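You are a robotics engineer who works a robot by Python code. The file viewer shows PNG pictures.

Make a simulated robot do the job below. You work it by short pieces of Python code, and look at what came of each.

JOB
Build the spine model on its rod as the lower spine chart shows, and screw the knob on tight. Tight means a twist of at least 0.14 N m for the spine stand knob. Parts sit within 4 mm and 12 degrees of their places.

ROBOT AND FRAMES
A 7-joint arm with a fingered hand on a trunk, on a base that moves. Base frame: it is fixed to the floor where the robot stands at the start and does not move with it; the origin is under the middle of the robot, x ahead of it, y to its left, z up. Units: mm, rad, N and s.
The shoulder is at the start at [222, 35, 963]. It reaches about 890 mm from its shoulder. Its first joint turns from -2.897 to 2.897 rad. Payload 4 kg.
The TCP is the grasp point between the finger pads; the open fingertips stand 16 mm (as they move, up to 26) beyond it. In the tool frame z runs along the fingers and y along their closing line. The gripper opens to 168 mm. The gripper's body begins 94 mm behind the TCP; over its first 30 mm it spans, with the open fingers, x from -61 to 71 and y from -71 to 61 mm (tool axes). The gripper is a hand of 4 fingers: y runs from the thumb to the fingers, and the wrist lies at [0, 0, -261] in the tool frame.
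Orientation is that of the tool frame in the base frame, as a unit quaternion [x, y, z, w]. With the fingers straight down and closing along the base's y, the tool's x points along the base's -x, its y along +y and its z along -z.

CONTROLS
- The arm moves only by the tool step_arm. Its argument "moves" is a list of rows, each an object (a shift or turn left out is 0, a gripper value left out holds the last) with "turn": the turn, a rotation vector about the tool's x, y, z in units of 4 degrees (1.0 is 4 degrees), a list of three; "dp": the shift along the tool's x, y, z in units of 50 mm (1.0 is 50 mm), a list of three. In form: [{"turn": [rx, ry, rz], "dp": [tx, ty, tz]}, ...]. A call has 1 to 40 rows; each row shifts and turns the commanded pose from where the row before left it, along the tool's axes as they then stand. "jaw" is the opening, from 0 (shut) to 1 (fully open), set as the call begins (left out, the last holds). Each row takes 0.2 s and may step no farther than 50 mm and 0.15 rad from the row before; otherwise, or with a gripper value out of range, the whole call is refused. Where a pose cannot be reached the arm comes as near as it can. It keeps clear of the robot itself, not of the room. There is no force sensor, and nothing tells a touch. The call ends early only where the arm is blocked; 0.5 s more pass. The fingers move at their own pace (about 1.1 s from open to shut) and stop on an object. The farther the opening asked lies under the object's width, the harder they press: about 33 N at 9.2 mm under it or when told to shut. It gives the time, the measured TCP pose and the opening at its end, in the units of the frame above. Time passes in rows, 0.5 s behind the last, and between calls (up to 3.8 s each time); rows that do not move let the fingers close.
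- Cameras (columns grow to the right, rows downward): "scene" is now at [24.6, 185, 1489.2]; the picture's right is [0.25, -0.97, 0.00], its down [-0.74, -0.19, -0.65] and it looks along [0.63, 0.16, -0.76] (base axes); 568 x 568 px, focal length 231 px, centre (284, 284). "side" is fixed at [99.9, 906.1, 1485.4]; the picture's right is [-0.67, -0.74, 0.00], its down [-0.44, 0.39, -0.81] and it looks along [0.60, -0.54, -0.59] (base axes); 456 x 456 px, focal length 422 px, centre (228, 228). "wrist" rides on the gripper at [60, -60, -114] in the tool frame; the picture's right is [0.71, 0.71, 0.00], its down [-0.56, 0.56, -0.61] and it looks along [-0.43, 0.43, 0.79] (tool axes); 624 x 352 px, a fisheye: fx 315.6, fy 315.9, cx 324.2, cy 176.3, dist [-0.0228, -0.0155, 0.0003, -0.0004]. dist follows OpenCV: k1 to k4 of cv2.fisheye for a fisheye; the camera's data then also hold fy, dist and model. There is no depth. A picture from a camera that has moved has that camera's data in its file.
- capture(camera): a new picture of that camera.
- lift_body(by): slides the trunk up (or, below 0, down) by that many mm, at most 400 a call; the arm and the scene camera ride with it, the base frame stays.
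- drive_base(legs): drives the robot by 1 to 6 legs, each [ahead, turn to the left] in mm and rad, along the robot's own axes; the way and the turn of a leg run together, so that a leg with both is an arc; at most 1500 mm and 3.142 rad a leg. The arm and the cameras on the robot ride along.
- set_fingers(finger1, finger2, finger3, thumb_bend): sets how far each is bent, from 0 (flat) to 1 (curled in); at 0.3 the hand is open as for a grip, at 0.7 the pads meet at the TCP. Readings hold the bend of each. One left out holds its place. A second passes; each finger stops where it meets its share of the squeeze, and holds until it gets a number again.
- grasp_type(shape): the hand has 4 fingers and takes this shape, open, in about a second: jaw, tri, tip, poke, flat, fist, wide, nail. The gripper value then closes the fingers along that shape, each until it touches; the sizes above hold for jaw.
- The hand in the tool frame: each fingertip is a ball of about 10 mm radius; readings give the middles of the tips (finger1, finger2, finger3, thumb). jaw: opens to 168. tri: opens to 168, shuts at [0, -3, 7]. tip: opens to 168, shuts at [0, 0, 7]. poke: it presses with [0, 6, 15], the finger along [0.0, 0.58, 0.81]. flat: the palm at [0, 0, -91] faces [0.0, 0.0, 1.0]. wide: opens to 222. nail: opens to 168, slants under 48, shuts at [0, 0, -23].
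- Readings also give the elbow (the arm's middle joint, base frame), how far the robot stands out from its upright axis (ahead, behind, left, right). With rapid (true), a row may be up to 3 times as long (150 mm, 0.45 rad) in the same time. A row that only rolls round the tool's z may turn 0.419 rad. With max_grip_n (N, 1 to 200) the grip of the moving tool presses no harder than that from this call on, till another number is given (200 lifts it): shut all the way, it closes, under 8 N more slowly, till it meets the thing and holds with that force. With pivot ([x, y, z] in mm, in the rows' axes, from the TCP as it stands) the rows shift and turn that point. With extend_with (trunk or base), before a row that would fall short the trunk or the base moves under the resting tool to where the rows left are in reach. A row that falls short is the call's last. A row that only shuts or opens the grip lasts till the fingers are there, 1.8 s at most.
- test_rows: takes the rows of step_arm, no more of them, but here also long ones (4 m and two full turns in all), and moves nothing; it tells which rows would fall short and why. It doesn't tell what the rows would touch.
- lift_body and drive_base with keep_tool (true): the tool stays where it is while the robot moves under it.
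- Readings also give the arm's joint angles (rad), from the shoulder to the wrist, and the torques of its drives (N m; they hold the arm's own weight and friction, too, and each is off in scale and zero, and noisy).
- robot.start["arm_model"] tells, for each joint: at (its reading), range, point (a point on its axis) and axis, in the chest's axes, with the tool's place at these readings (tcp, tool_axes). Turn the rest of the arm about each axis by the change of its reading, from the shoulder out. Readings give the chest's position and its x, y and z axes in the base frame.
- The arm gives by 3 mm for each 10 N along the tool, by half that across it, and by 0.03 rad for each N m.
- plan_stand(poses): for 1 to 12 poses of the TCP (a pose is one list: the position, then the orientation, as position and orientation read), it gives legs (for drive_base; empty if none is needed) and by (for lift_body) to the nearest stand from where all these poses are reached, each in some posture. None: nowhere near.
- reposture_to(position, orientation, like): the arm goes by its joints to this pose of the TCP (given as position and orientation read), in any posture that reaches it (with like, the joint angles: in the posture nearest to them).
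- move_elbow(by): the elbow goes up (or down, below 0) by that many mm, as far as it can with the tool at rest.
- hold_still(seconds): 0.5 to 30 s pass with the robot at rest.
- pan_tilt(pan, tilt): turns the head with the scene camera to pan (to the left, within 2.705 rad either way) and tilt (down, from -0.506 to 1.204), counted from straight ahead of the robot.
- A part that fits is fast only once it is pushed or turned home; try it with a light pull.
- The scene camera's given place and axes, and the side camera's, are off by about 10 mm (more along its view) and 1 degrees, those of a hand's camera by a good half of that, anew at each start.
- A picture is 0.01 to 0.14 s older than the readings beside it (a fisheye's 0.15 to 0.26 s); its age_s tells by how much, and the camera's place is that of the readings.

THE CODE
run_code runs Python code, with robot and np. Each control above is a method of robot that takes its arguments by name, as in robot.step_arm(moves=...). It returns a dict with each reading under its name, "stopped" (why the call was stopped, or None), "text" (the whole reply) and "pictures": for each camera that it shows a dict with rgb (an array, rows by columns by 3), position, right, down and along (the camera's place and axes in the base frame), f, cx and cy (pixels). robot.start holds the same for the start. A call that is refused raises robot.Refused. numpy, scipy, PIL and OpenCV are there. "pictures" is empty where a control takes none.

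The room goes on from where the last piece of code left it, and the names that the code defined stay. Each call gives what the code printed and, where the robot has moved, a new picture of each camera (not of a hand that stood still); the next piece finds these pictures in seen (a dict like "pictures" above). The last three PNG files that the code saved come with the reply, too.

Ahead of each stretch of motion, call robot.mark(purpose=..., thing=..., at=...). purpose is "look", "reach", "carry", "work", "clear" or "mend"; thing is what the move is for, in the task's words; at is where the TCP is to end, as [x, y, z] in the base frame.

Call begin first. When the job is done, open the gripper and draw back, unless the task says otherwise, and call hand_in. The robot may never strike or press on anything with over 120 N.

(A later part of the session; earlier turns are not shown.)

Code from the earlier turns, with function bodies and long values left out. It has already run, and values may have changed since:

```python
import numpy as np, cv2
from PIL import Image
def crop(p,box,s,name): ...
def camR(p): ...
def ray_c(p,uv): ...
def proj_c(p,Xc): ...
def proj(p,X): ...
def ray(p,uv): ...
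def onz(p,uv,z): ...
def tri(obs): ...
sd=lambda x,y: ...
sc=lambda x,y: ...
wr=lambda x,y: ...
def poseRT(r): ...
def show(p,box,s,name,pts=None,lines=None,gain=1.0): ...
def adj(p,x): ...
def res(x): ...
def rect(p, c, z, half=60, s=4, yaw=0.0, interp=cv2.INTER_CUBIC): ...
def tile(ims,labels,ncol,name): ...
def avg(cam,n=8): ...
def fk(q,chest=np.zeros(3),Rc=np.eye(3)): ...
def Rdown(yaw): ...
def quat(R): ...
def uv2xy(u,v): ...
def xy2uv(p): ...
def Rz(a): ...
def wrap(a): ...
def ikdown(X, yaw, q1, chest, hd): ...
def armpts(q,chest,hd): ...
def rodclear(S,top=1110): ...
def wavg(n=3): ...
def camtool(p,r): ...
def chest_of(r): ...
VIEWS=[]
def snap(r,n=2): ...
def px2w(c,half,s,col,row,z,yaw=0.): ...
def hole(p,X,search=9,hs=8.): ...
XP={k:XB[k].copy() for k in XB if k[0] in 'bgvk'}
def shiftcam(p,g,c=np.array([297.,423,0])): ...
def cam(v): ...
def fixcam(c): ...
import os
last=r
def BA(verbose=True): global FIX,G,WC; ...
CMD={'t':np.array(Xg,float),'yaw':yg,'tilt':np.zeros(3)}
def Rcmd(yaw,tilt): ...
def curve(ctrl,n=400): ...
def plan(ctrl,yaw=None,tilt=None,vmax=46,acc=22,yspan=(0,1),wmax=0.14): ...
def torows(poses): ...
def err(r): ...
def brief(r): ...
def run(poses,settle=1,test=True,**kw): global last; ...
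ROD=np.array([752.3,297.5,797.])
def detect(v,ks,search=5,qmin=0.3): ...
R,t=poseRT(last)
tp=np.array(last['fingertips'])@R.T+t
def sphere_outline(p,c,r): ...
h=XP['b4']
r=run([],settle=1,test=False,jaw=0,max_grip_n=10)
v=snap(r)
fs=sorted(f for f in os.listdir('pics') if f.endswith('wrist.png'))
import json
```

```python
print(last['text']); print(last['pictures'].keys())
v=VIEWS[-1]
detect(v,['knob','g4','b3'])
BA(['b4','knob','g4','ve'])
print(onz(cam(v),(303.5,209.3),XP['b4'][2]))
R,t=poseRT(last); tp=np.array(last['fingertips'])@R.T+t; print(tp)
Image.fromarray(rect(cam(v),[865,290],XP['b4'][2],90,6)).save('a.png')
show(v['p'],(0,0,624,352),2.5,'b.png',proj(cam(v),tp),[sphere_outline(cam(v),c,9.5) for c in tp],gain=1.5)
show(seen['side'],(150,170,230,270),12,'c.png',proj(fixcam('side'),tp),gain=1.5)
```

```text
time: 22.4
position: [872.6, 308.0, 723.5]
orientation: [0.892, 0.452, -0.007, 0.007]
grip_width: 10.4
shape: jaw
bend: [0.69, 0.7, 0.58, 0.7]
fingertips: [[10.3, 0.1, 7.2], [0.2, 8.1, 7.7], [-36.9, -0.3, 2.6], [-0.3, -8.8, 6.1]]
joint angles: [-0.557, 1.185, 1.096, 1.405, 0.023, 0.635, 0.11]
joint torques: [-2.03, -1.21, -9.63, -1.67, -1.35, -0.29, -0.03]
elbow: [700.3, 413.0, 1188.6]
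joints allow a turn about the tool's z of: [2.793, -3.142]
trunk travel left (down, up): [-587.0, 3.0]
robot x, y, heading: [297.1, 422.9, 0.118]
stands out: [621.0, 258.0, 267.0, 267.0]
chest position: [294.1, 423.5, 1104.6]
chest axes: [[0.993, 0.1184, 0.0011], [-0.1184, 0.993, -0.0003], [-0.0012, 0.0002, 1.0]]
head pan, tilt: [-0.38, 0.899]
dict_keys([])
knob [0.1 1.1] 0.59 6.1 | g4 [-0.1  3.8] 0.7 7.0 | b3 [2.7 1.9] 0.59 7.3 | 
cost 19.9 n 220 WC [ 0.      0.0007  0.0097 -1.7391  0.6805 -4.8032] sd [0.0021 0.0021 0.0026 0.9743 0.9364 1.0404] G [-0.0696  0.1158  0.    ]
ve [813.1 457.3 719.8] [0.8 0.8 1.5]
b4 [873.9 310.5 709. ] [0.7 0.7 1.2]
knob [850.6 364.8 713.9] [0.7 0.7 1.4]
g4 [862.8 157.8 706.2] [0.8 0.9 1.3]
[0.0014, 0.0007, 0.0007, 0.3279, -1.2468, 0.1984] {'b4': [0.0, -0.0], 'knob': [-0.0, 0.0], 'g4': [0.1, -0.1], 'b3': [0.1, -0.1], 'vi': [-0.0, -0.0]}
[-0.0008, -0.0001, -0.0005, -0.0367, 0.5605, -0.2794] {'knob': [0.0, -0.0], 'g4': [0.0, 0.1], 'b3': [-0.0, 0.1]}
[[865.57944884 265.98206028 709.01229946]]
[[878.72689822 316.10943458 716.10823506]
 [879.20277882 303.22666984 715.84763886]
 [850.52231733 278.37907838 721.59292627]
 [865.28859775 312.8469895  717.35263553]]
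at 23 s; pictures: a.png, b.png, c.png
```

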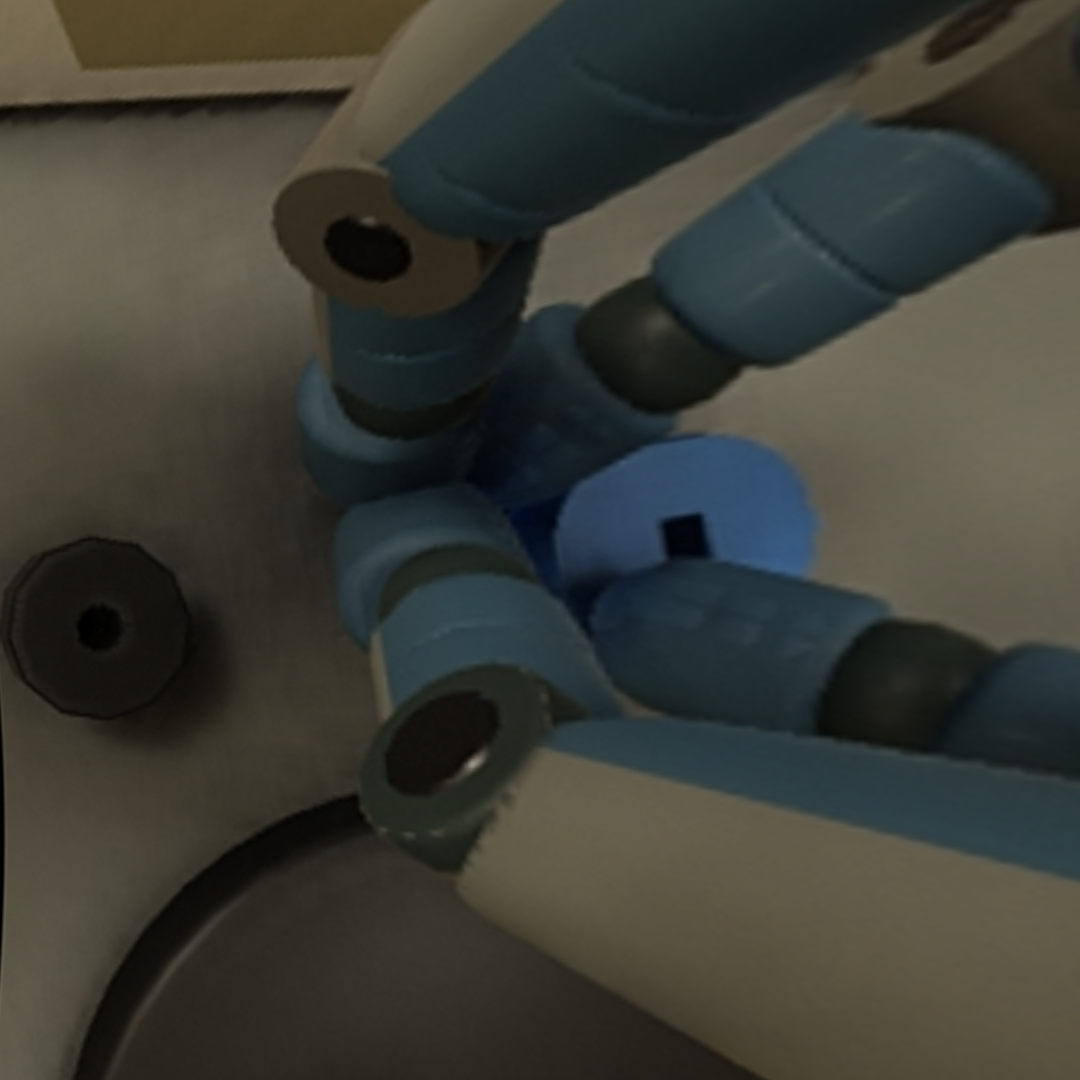

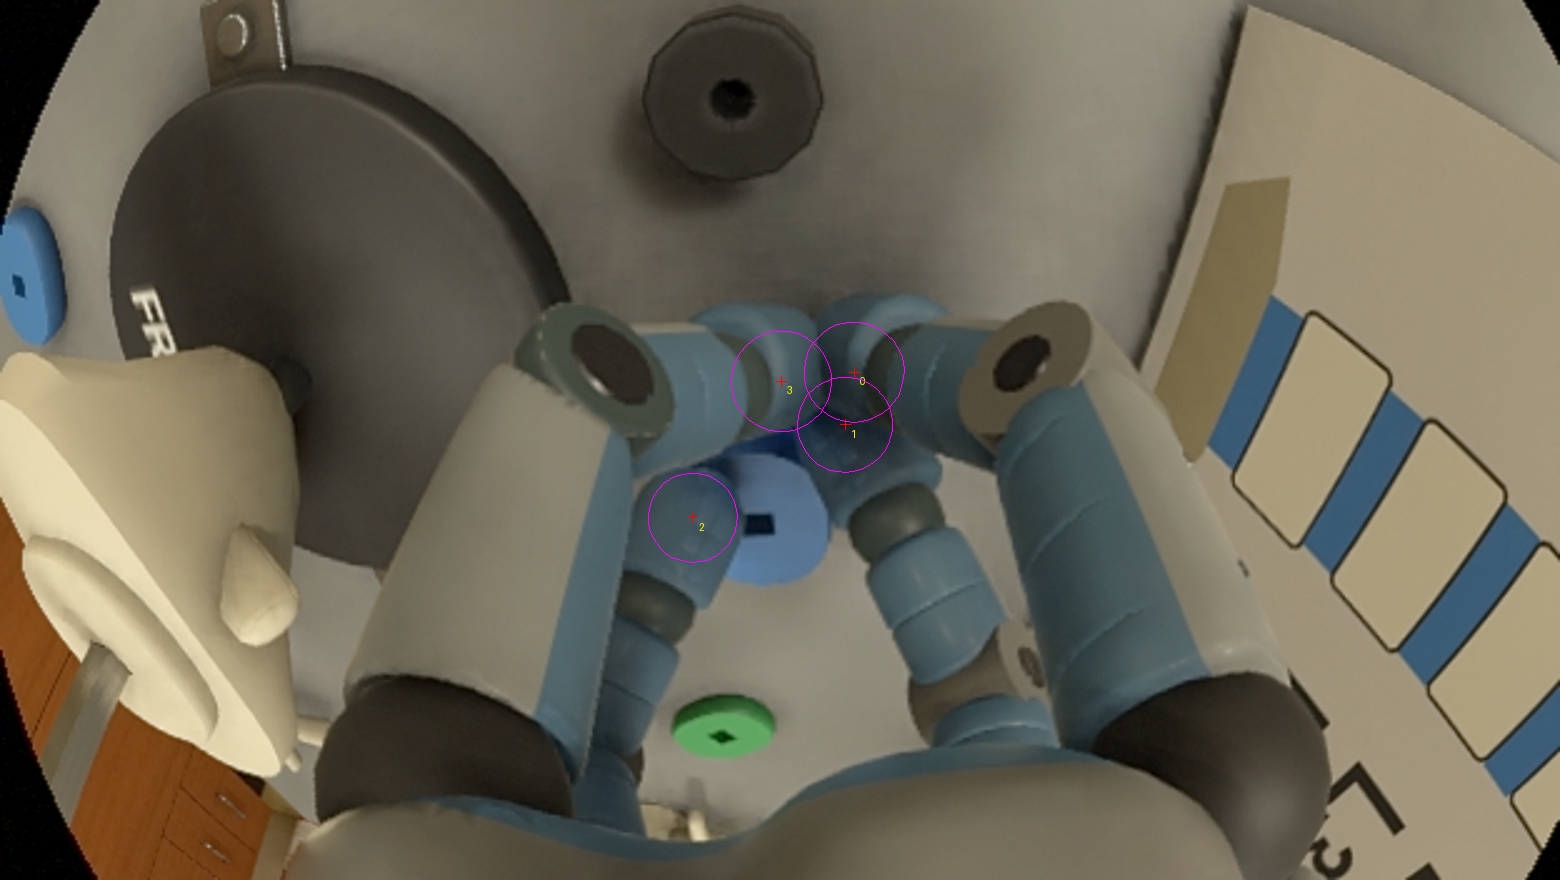

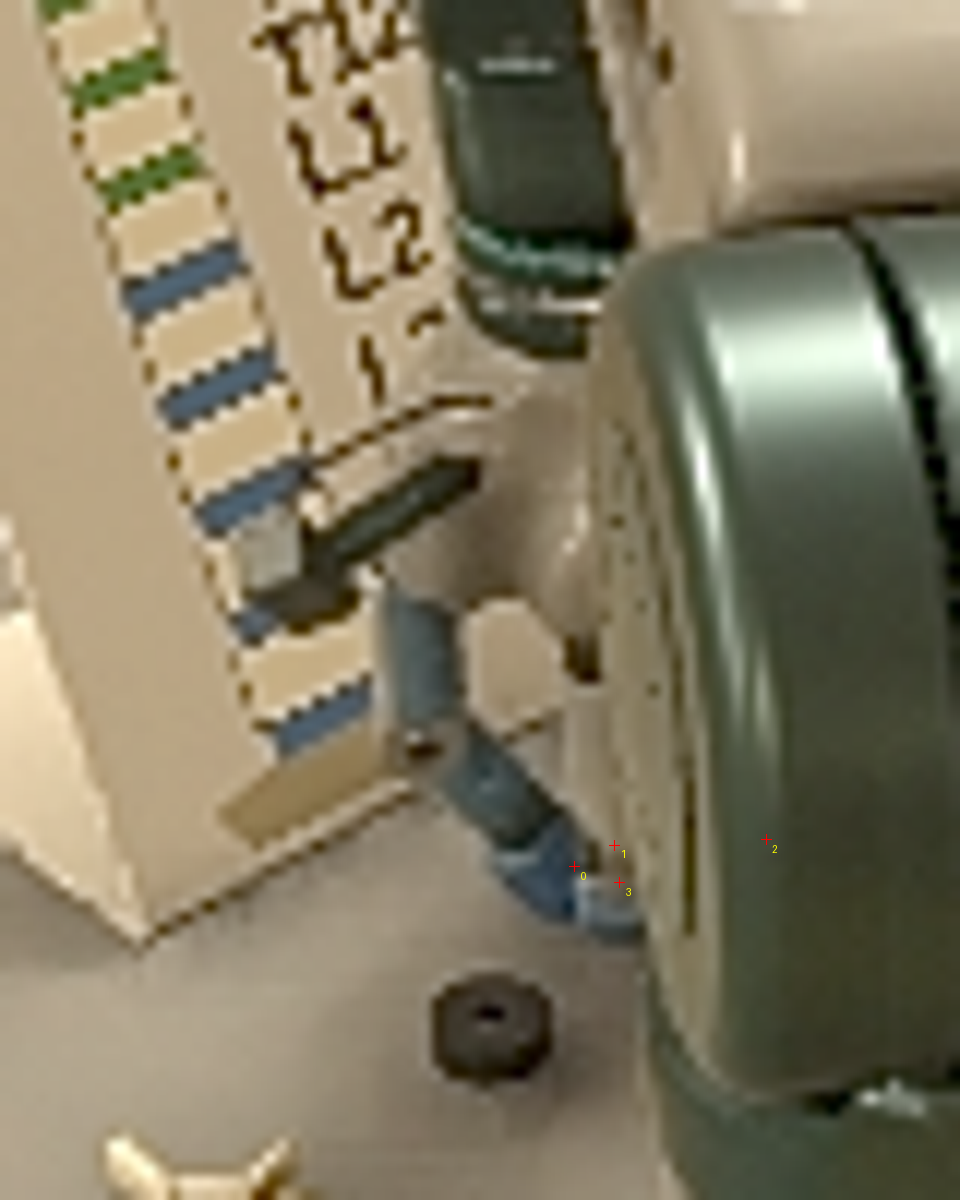

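```python
XP['b4_old']=XP['b4'].copy()
robot.mark(purpose='mend',thing='first blue disc',at=[888,356,722])
r=run(plan([[876,315,721],[888,356,721]],vmax=12,acc=6),settle=1)
v=snap(r); show(v['p'],(200,70,460,290),5,'a.png',gain=1.4)
del XP['b4_old']
```

```text
t 24.5 stop None pos [887.3, 353.7, 725.8] err [-0.7 -2.3  4.8] [-0.0134 -0.0001 -0.0044] w 10.1 
  q [-0.606, 1.141, 1.087, 1.417, 0.014, 0.634, 0.206] chest z 1104.6 rodclear 59 
  tips [[10.3, 0.1, 7.2], [0.2, 8.1, 7.7], [-35.6, -0.1, 4.1], [-0.3, -8.8, 6.1]] tq [-2.08, -0.57, -12.42, -2.36, -0.97, -0.05, 0.02]
at 25 s; pictures: scene, wrist, side, a.png
```

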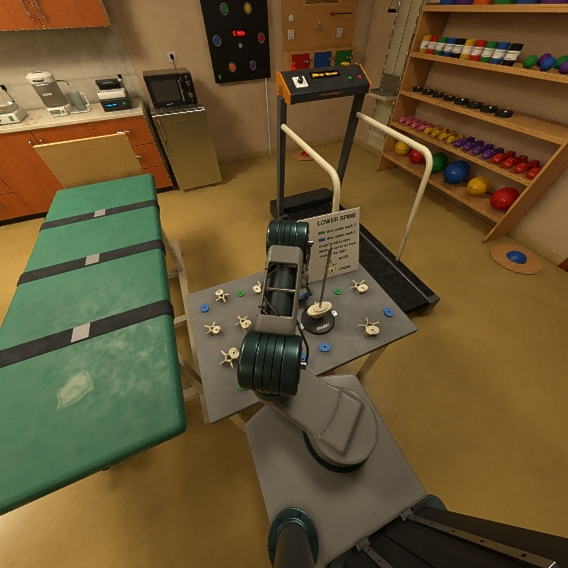

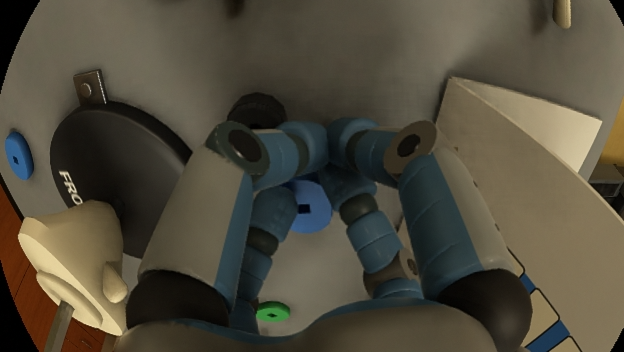

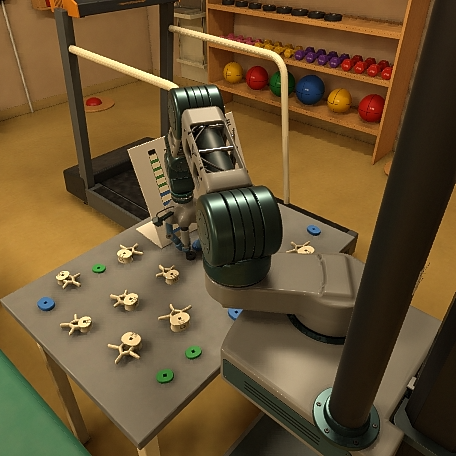

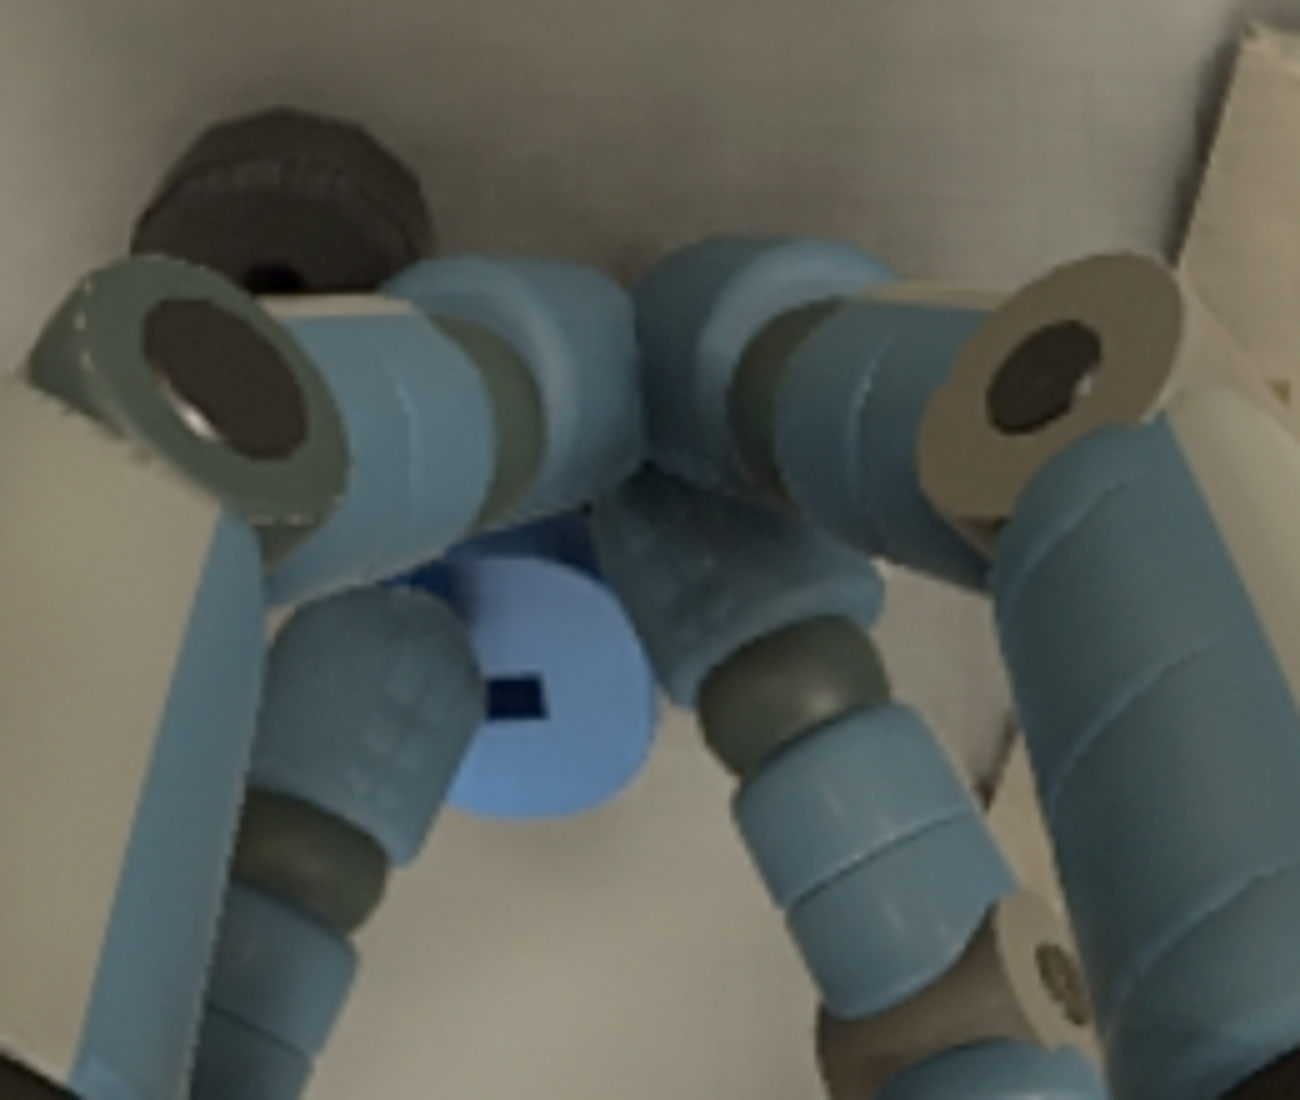

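```python
Xh=hole(cam(v),onz(cam(v),(302.5,209),709)[0],search=3)[0]; print(Xh)
r=run(plan([[888,356,748]],vmax=20,acc=25),settle=0)
r=run(plan([[Xh[0],Xh[1]+10,752],[Xh[0],Xh[1],740]],vmax=20,acc=12),settle=1,jaw=62/168)
v=snap(r)
XP['b4n']=Xh.copy()
Xh,uv,q,sz=hole(cam(v),Xh,search=9); print(Xh,q,sz)
del XP['b4n']
Image.fromarray(rect(cam(v),Xh,Xh[2],40,10)).save('a.png')
```

```text
[876.07066309 312.1427623  709.        ]
t 28.0 stop None pos [887.9, 354.7, 749.1] err [-0.1 -1.3  1.1] [-0.0018 -0.0009  0.    ] w 1.3 
  q [-0.611, 1.155, 1.021, 1.447, 0.0, 0.67, 0.204] chest z 1105.5 rodclear 57 
  tips [[11.5, 0.2, 10.1], [-0.1, 9.0, 8.9], [-32.5, -1.0, 7.2], [-0.6, -9.6, 8.4]] tq [-0.83, -0.19, -16.73, -4.68, -0.07, 0.0, 0.04]
t 29.2 stop None pos [876.6, 312.9, 739.8] err [ 0.5  0.8 -0.2] [-0.0018 -0.0009  0.    ] w 61.1 
  q [-0.545, 1.176, 1.04, 1.447, 0.0, 0.653, 0.117] chest z 1105.5 rodclear 22 
  tips [[39.5, 0.1, 6.6], [0.5, 39.9, 6.1], [-40.1, -0.2, 7.2], [-0.3, -41.0, 6.6]] tq [-0.52, -0.08, -16.34, -4.82, 0.08, -0.11, 0.0]
[879.68057329 313.34894088 709.        ] 0.7019039990422149 7.466620007807893
at 29 s; pictures: scene, wrist, side, a.png
```

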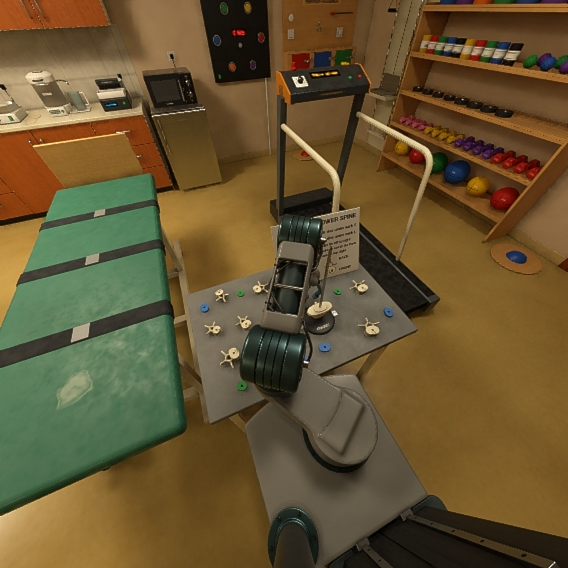

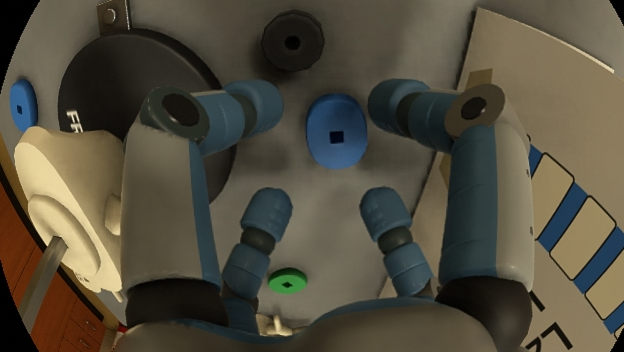

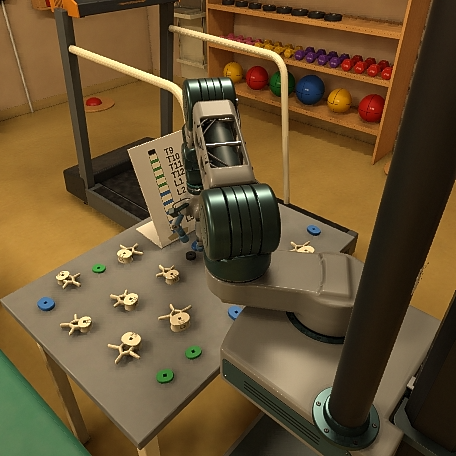

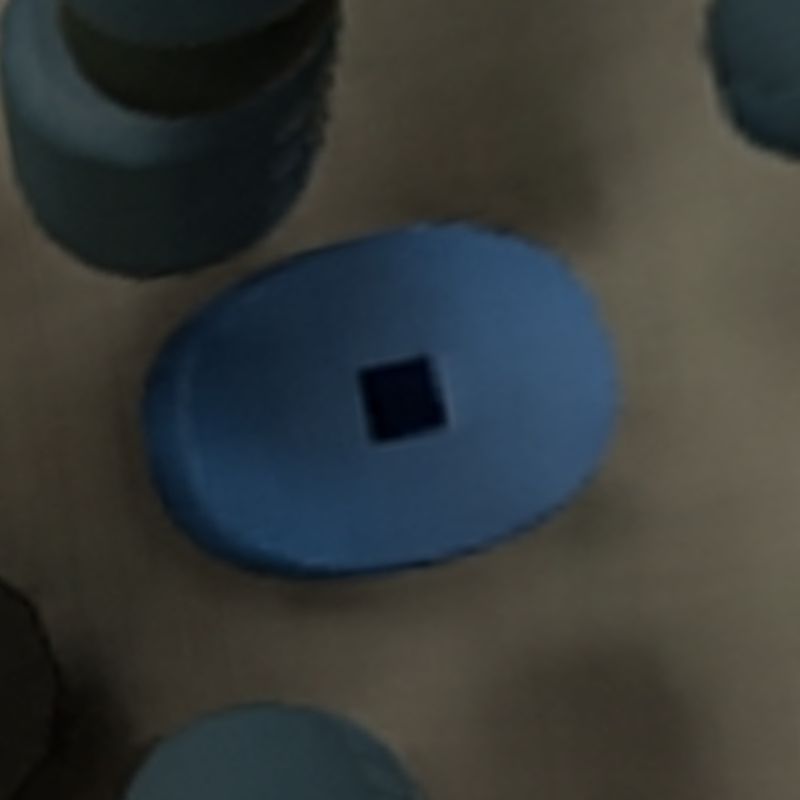

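```python
robot.mark(purpose='reach',thing='first blue disc',at=[879.5,313,720])
r=run(plan([[879.5,313.0,726],[879.5,313.0,720]],yaw=np.radians(12.5-135),vmax=12,acc=8),settle=0)
v=snap(r); print(hole(cam(v),Xh,search=9))
```

```text
t 30.3 stop None pos [880.1, 311.9, 719.6] err [ 0.6 -1.1 -0.4] [-0.0018 -0.001   0.0025] w 61.1 
  q [-0.52, 1.141, 1.101, 1.414, 0.0, 0.627, 0.063] chest z 1105.5 rodclear 22 
  tips [[39.5, 0.1, 6.6], [0.5, 39.9, 6.1], [-40.1, -0.2, 7.2], [-0.3, -41.0, 6.6]] tq [-0.8, 0.51, -16.86, -4.26, -0.08, -0.17, -0.02]
(array([879.21185507, 314.71564745, 709.        ]), array([328.55756294, 155.09638327]), np.float64(0.6602982622194887), np.float64(7.39662147968033))
at 30 s; pictures: scene, wrist, side
```

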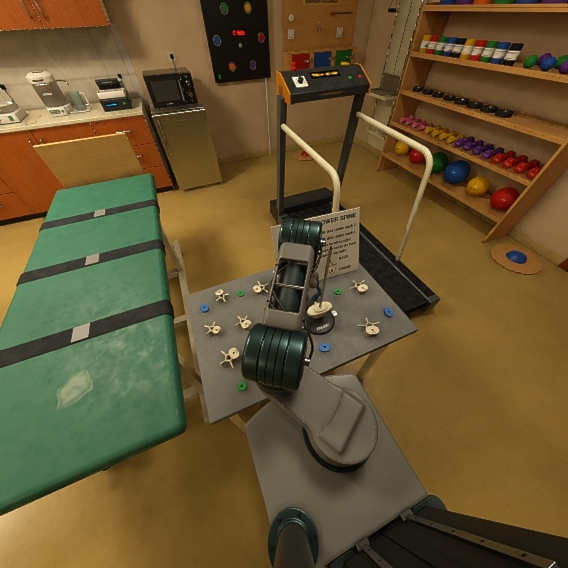

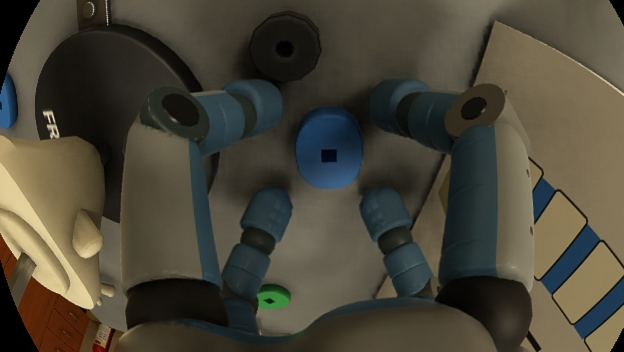

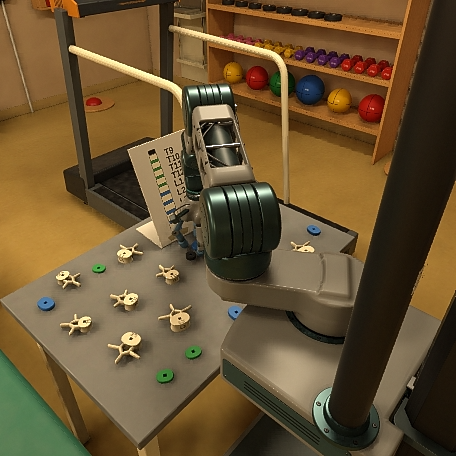

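```python
r=run([(np.array([879.3,313.8,718.5]),CMD['yaw'],CMD['tilt'])],settle=4,test=False,jaw=0,max_grip_n=12)
v=snap(r); show(v['p'],(220,70,440,260),5,'a.png',gain=1.4)
```

```text
t 31.8 stop None pos [880.4, 315.3, 717.7] err [ 1.1  1.5 -0.8] [-0.0018 -0.001  -0.0002] w 34.6 
  q [-0.52, 1.14, 1.105, 1.414, 0.0, 0.625, 0.066] chest z 1105.5 rodclear 23 
  tips [[29.0, 0.3, 7.0], [-0.2, 30.9, 5.8], [-26.0, 0.5, 6.0], [0.1, -23.7, 6.6]] tq [-0.87, 0.21, -16.38, -4.58, -0.02, -0.18, -0.02]
at 32 s; pictures: scene, wrist, side, a.png
```

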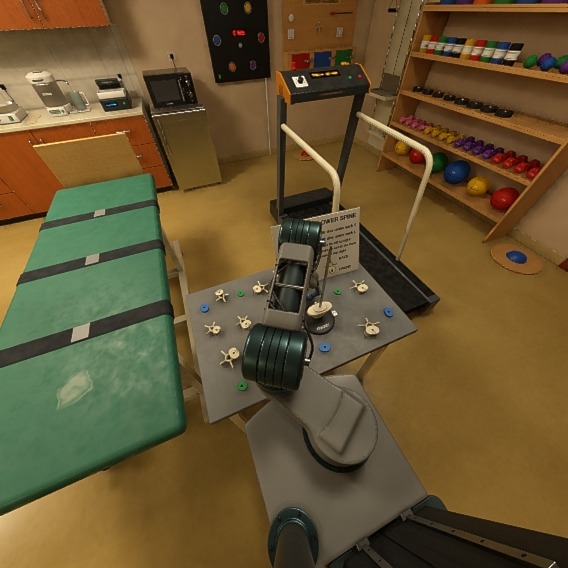

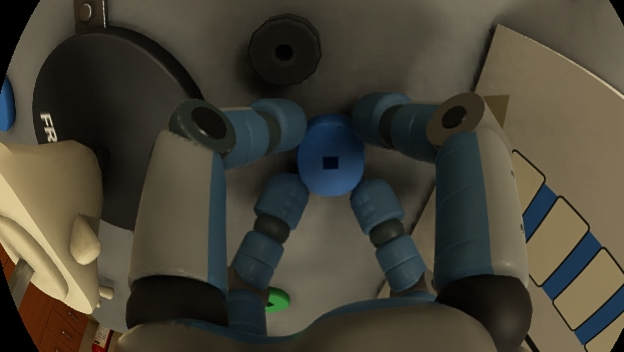

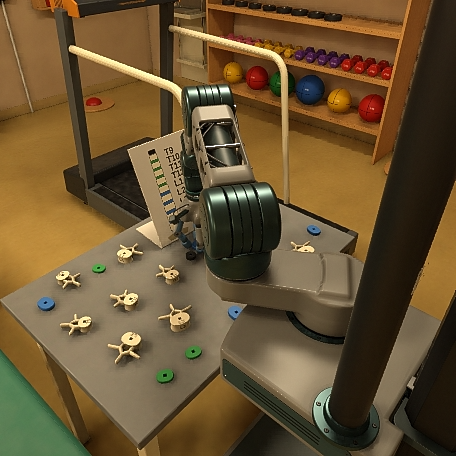

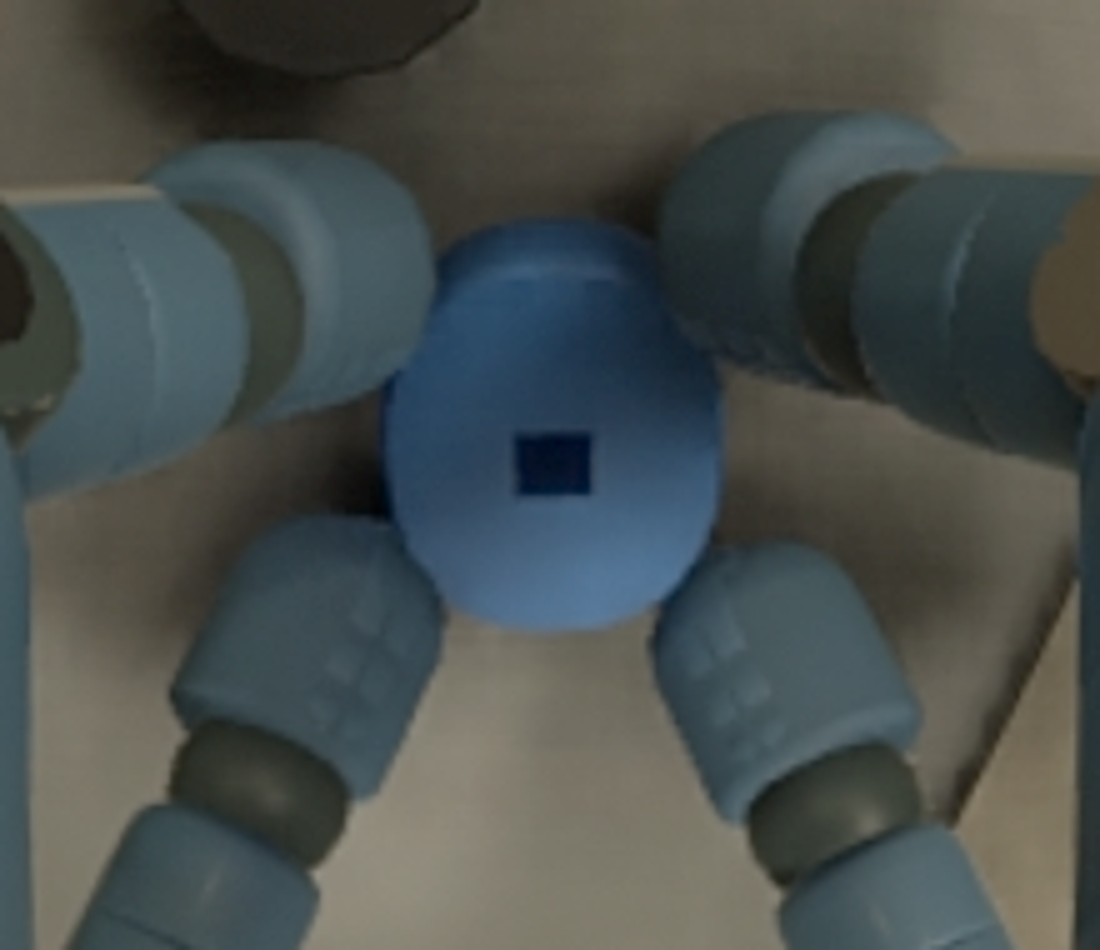

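```python
SY=np.radians(6.8)
def checkpath(ps,q1s=None):
    P_=np.array([p for p,_,_ in ps]); d=np.hypot(P_[:,0]-ROD[0],P_[:,1]-ROD[1]); low=P_[:,2]<1135
    print(len(ps),'rows; min dist to rod while low',d[low].min().round(0) if low.any() else None)
robot.mark(purpose='carry',thing='first blue disc',at=[752,298,1045])
ps=plan([[879,316,770],[865,400,860],[800,450,1080],[775,415,1170],[765,385,1170]],yaw=SY-np.radians(135)); checkpath(ps)
r=run(ps,settle=1)
v=snap(r); show(v['p'],(220,70,440,300),5,'a.png',proj(cam(v),[[752.3,297.5,1105]]),gain=1.4)
```

```text
14 rows; min dist to rod while low 128.0
t 35.4 stop None pos [765.2, 385.1, 1171.6] err [0.2 0.1 1.6] [-0.0009 -0.0027 -0.0036] w 32.4 
  q [-0.634, 1.253, 0.044, 1.421, -0.007, 1.676, 0.173] chest z 1105.7 rodclear 218 
  tips [[27.7, 0.2, 6.9], [-0.3, 30.3, 6.4], [-25.2, 0.6, 6.4], [1.0, -22.9, 7.6]] tq [-0.4, 0.23, -8.75, -6.48, -0.08, -0.09, 0.03]
at 35 s; pictures: scene, wrist, side, a.png
```

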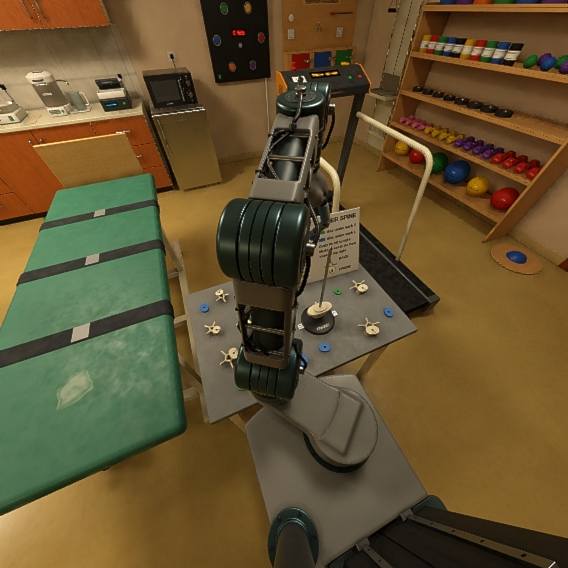

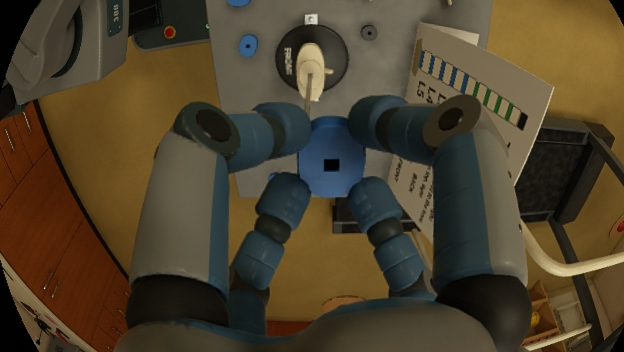

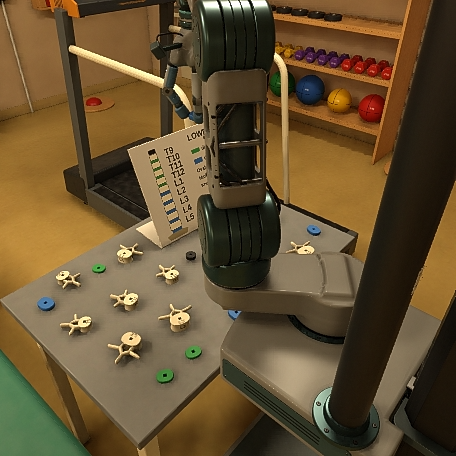

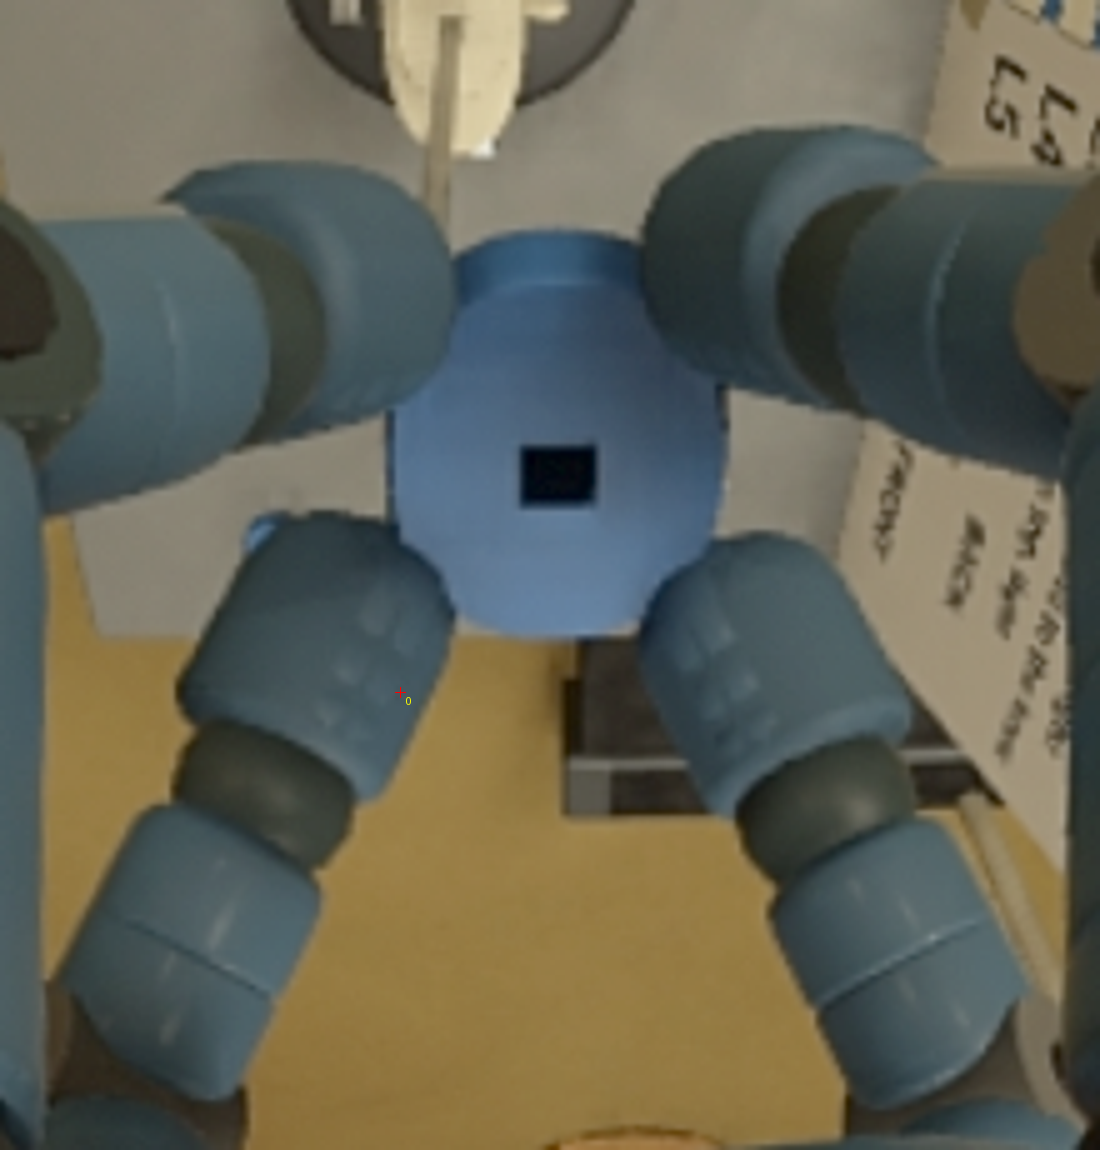

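```python
detect(v,['b2','b3','knob'])
r=run(plan([[757,340,1180],[750,298,1182]],vmax=30,acc=12),settle=2)
v=snap(r,3); detect(v,['b2','b3','knob','ve','vg'])
BA(['knob'])
def rodview(p,c,z0,z1,half=12,s=8):
    d=np.array(c[:2])-p['position'][:2]; d/=np.linalg.norm(d); e=np.array([d[1],-d[0]])
    a=(np.arange(int(2*half*s))+.5)/s-half; z=z1-(np.arange(int((z1-z0)*s))+.5)/s
    A,Z=np.meshgrid(a,z); X=np.stack([c[0]+A*e[0],c[1]+A*e[1],Z],-1).reshape(-1,3)
    uv=proj(p,X).reshape(*A.shape,2).astype(np.float32)
    return cv2.remap(p['rgb'],uv[...,0],uv[...,1],cv2.INTER_CUBIC),e
show(v['p'],(270,0,390,210),7,'a.png',proj(cam(v),[[752.3,297.5,1105],[752.3,297.5,797]]),gain=1.2)
show(v['p'],(300,70,350,125),20,'b.png',gain=1.2)
```

```text
b2 fail | b3 [-1.5  0.5] 0.61 6.8 | knob [-0.9  0.4] 0.7 6.1 | 
t 37.5 stop None pos [750.2, 297.2, 1182.9] err [ 0.2 -0.8  0.9] [ 0.  0. -0.] w 32.8 
  q [-0.482, 1.319, 0.119, 1.285, -0.002, 1.738, -0.051] chest z 1103.4 rodclear 213 
  tips [[27.7, 0.2, 6.9], [-0.3, 30.3, 6.4], [-25.2, 0.6, 6.4], [1.0, -22.9, 7.6]] tq [-0.88, 0.18, -10.01, -6.18, 0.0, -0.09, 0.0]
b2 fail | b3 fail | knob fail | ve fail | vg fail | 
cost 20.4 n 230 WC [-0.0002  0.0011  0.0101 -1.7886  0.5852 -4.9485] sd [0.0017 0.0018 0.0025 0.8703 0.909  1.0251] G [-0.1243  0.0636 -0.    ]
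knob [850.6 365.  713.8] [0.7 0.7 1.4]
[-0.0007, -0.0003, -0.0005, -0.0671, 0.5248, -0.3158] {'knob': [0.0, -0.0], 'g4': [0.0, 0.1], 'b3': [-0.1, 0.1]}
[-0.0004, 0.0007, 0.0002, 0.1681, 0.0652, 0.0985] {'b3': [0.2, 0.1], 'knob': [-0.0, 0.0]}
at 38 s; pictures: scene, wrist, side, a.png, b.png
```

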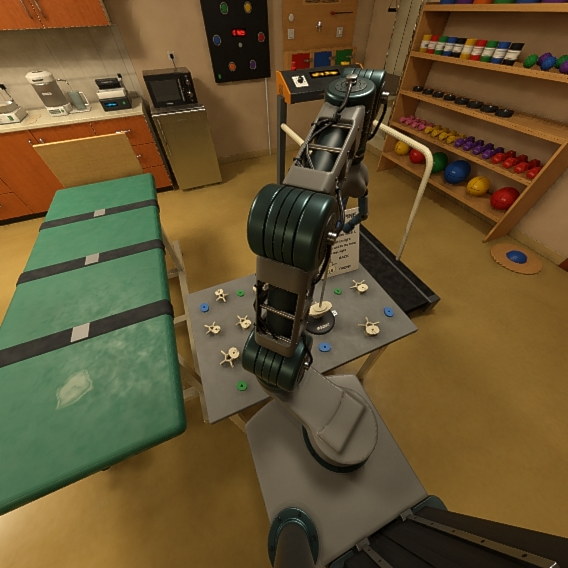

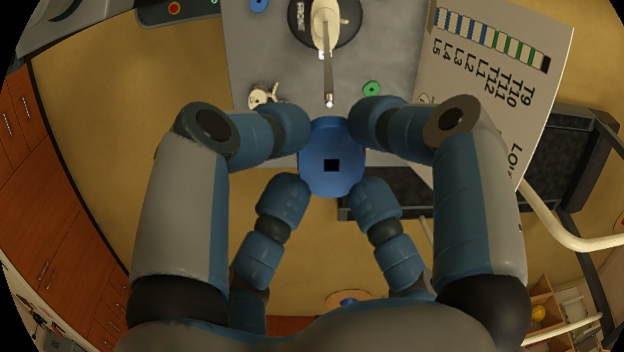

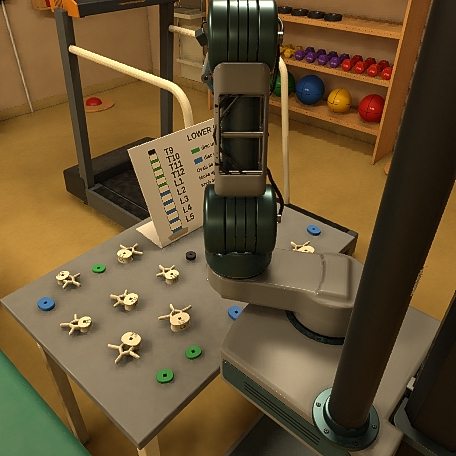

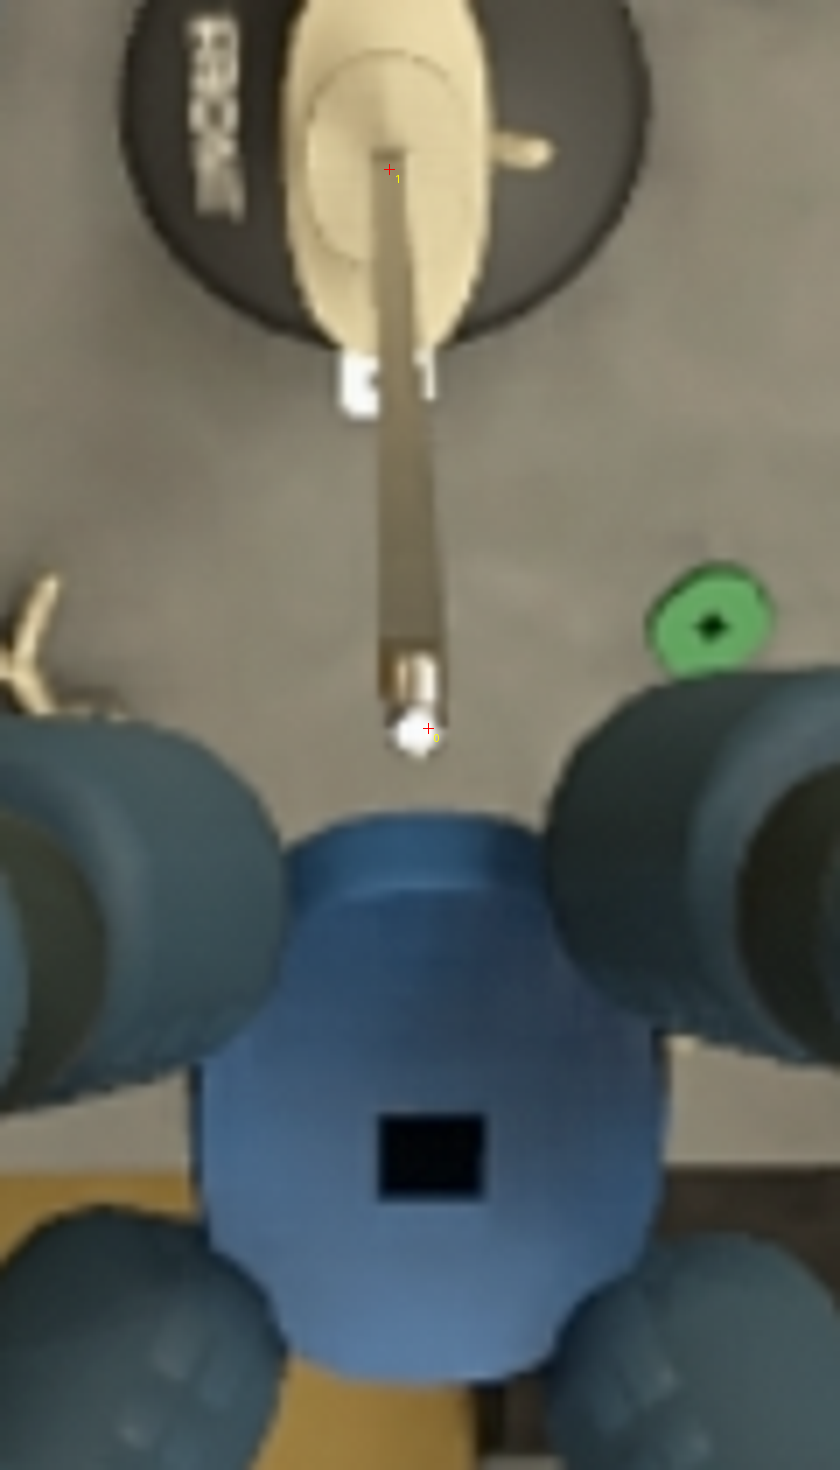

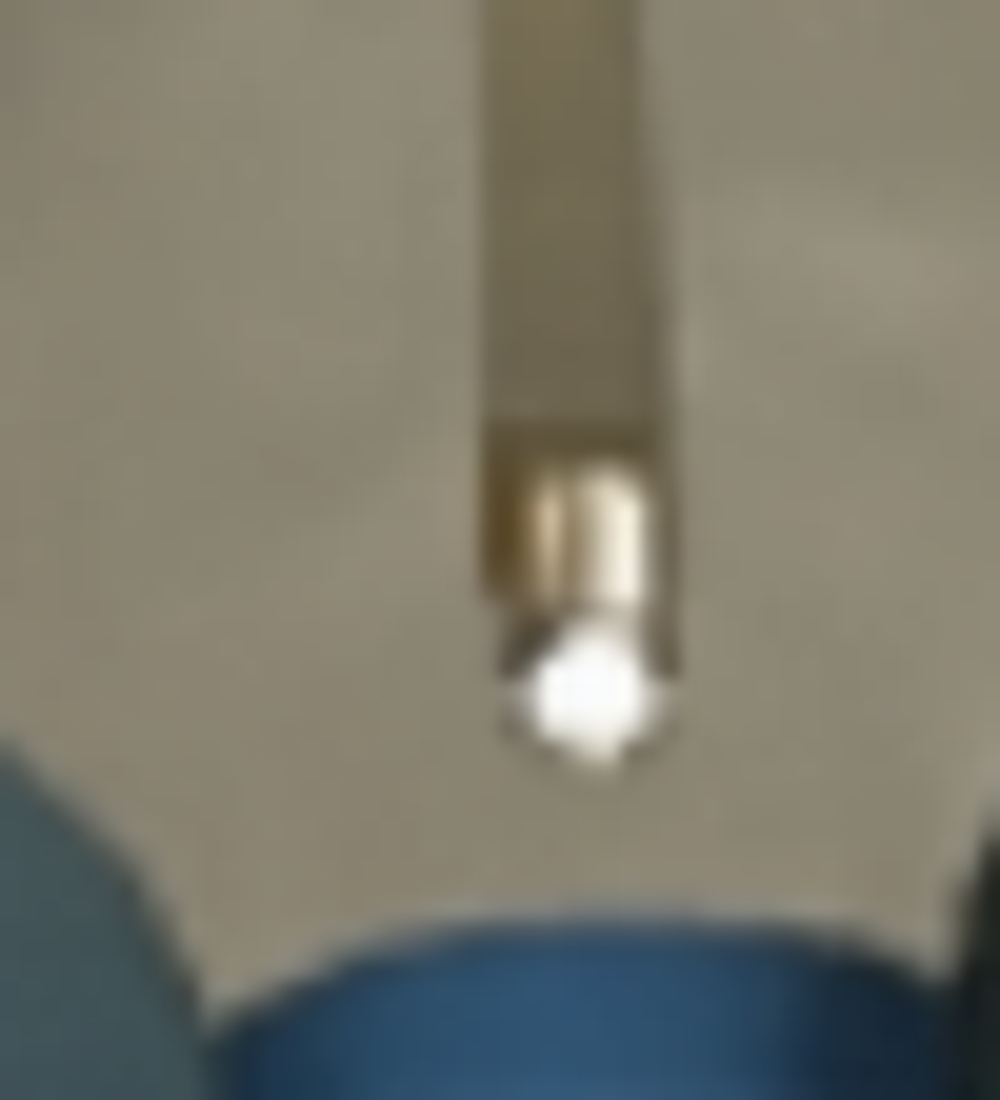

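```python
detect(v,['g4'])
print([ (i,np.round(vv['r']['position']),list(vv['obs'])) for i,vv in enumerate(VIEWS)])
ims=[]
for i,(z0,z1) in ((0,(790,900)),(2,(790,900)),(3,(790,900)),(4,(790,900)),(6,(790,900)),(9,(790,900)),(10,(790,900)),(10,(1010,1120))):
    im,e=rodview(cam(VIEWS[i]),ROD,z0,z1,12,8); im=im.copy(); im[::8,96]=(255,0,0); ims.append(im)
tile(ims,['0','2','3','4','6','9','10','10'],8,'a.png')
```

```text
g4 [0.3 0.9] 0.64 6.9 | 
[(0, array([ 539.,   26., 1103.]), ['vd', 've', 'vg', 'b2', 'b3', 'b4', 'knob', 'g4', 'vh', 'vi', 'b5']), (1, array([ 827.,  512., 1162.]), ['va', 'vb', 'vc', 'vd', 'vf', 'g1', 'b1']), (2, array([844., 445., 900.]), ['ve', 'b4', 'knob', 'g4', 'vh', 'b2']), (3, array([873., 311., 768.]), ['b4', 'knob', 'g4', 'b3', 'vi']), (4, array([873., 308., 724.]), ['knob', 'g4', 'b3']), (5, array([887., 354., 726.]), []), (6, array([877., 313., 740.]), []), (7, array([880., 312., 720.]), []), (8, array([880., 315., 718.]), []), (9, array([ 765.,  385., 1172.]), ['b3', 'knob']), (10, array([ 750.,  297., 1183.]), ['g4'])]
at 38 s; pictures: a.png
```

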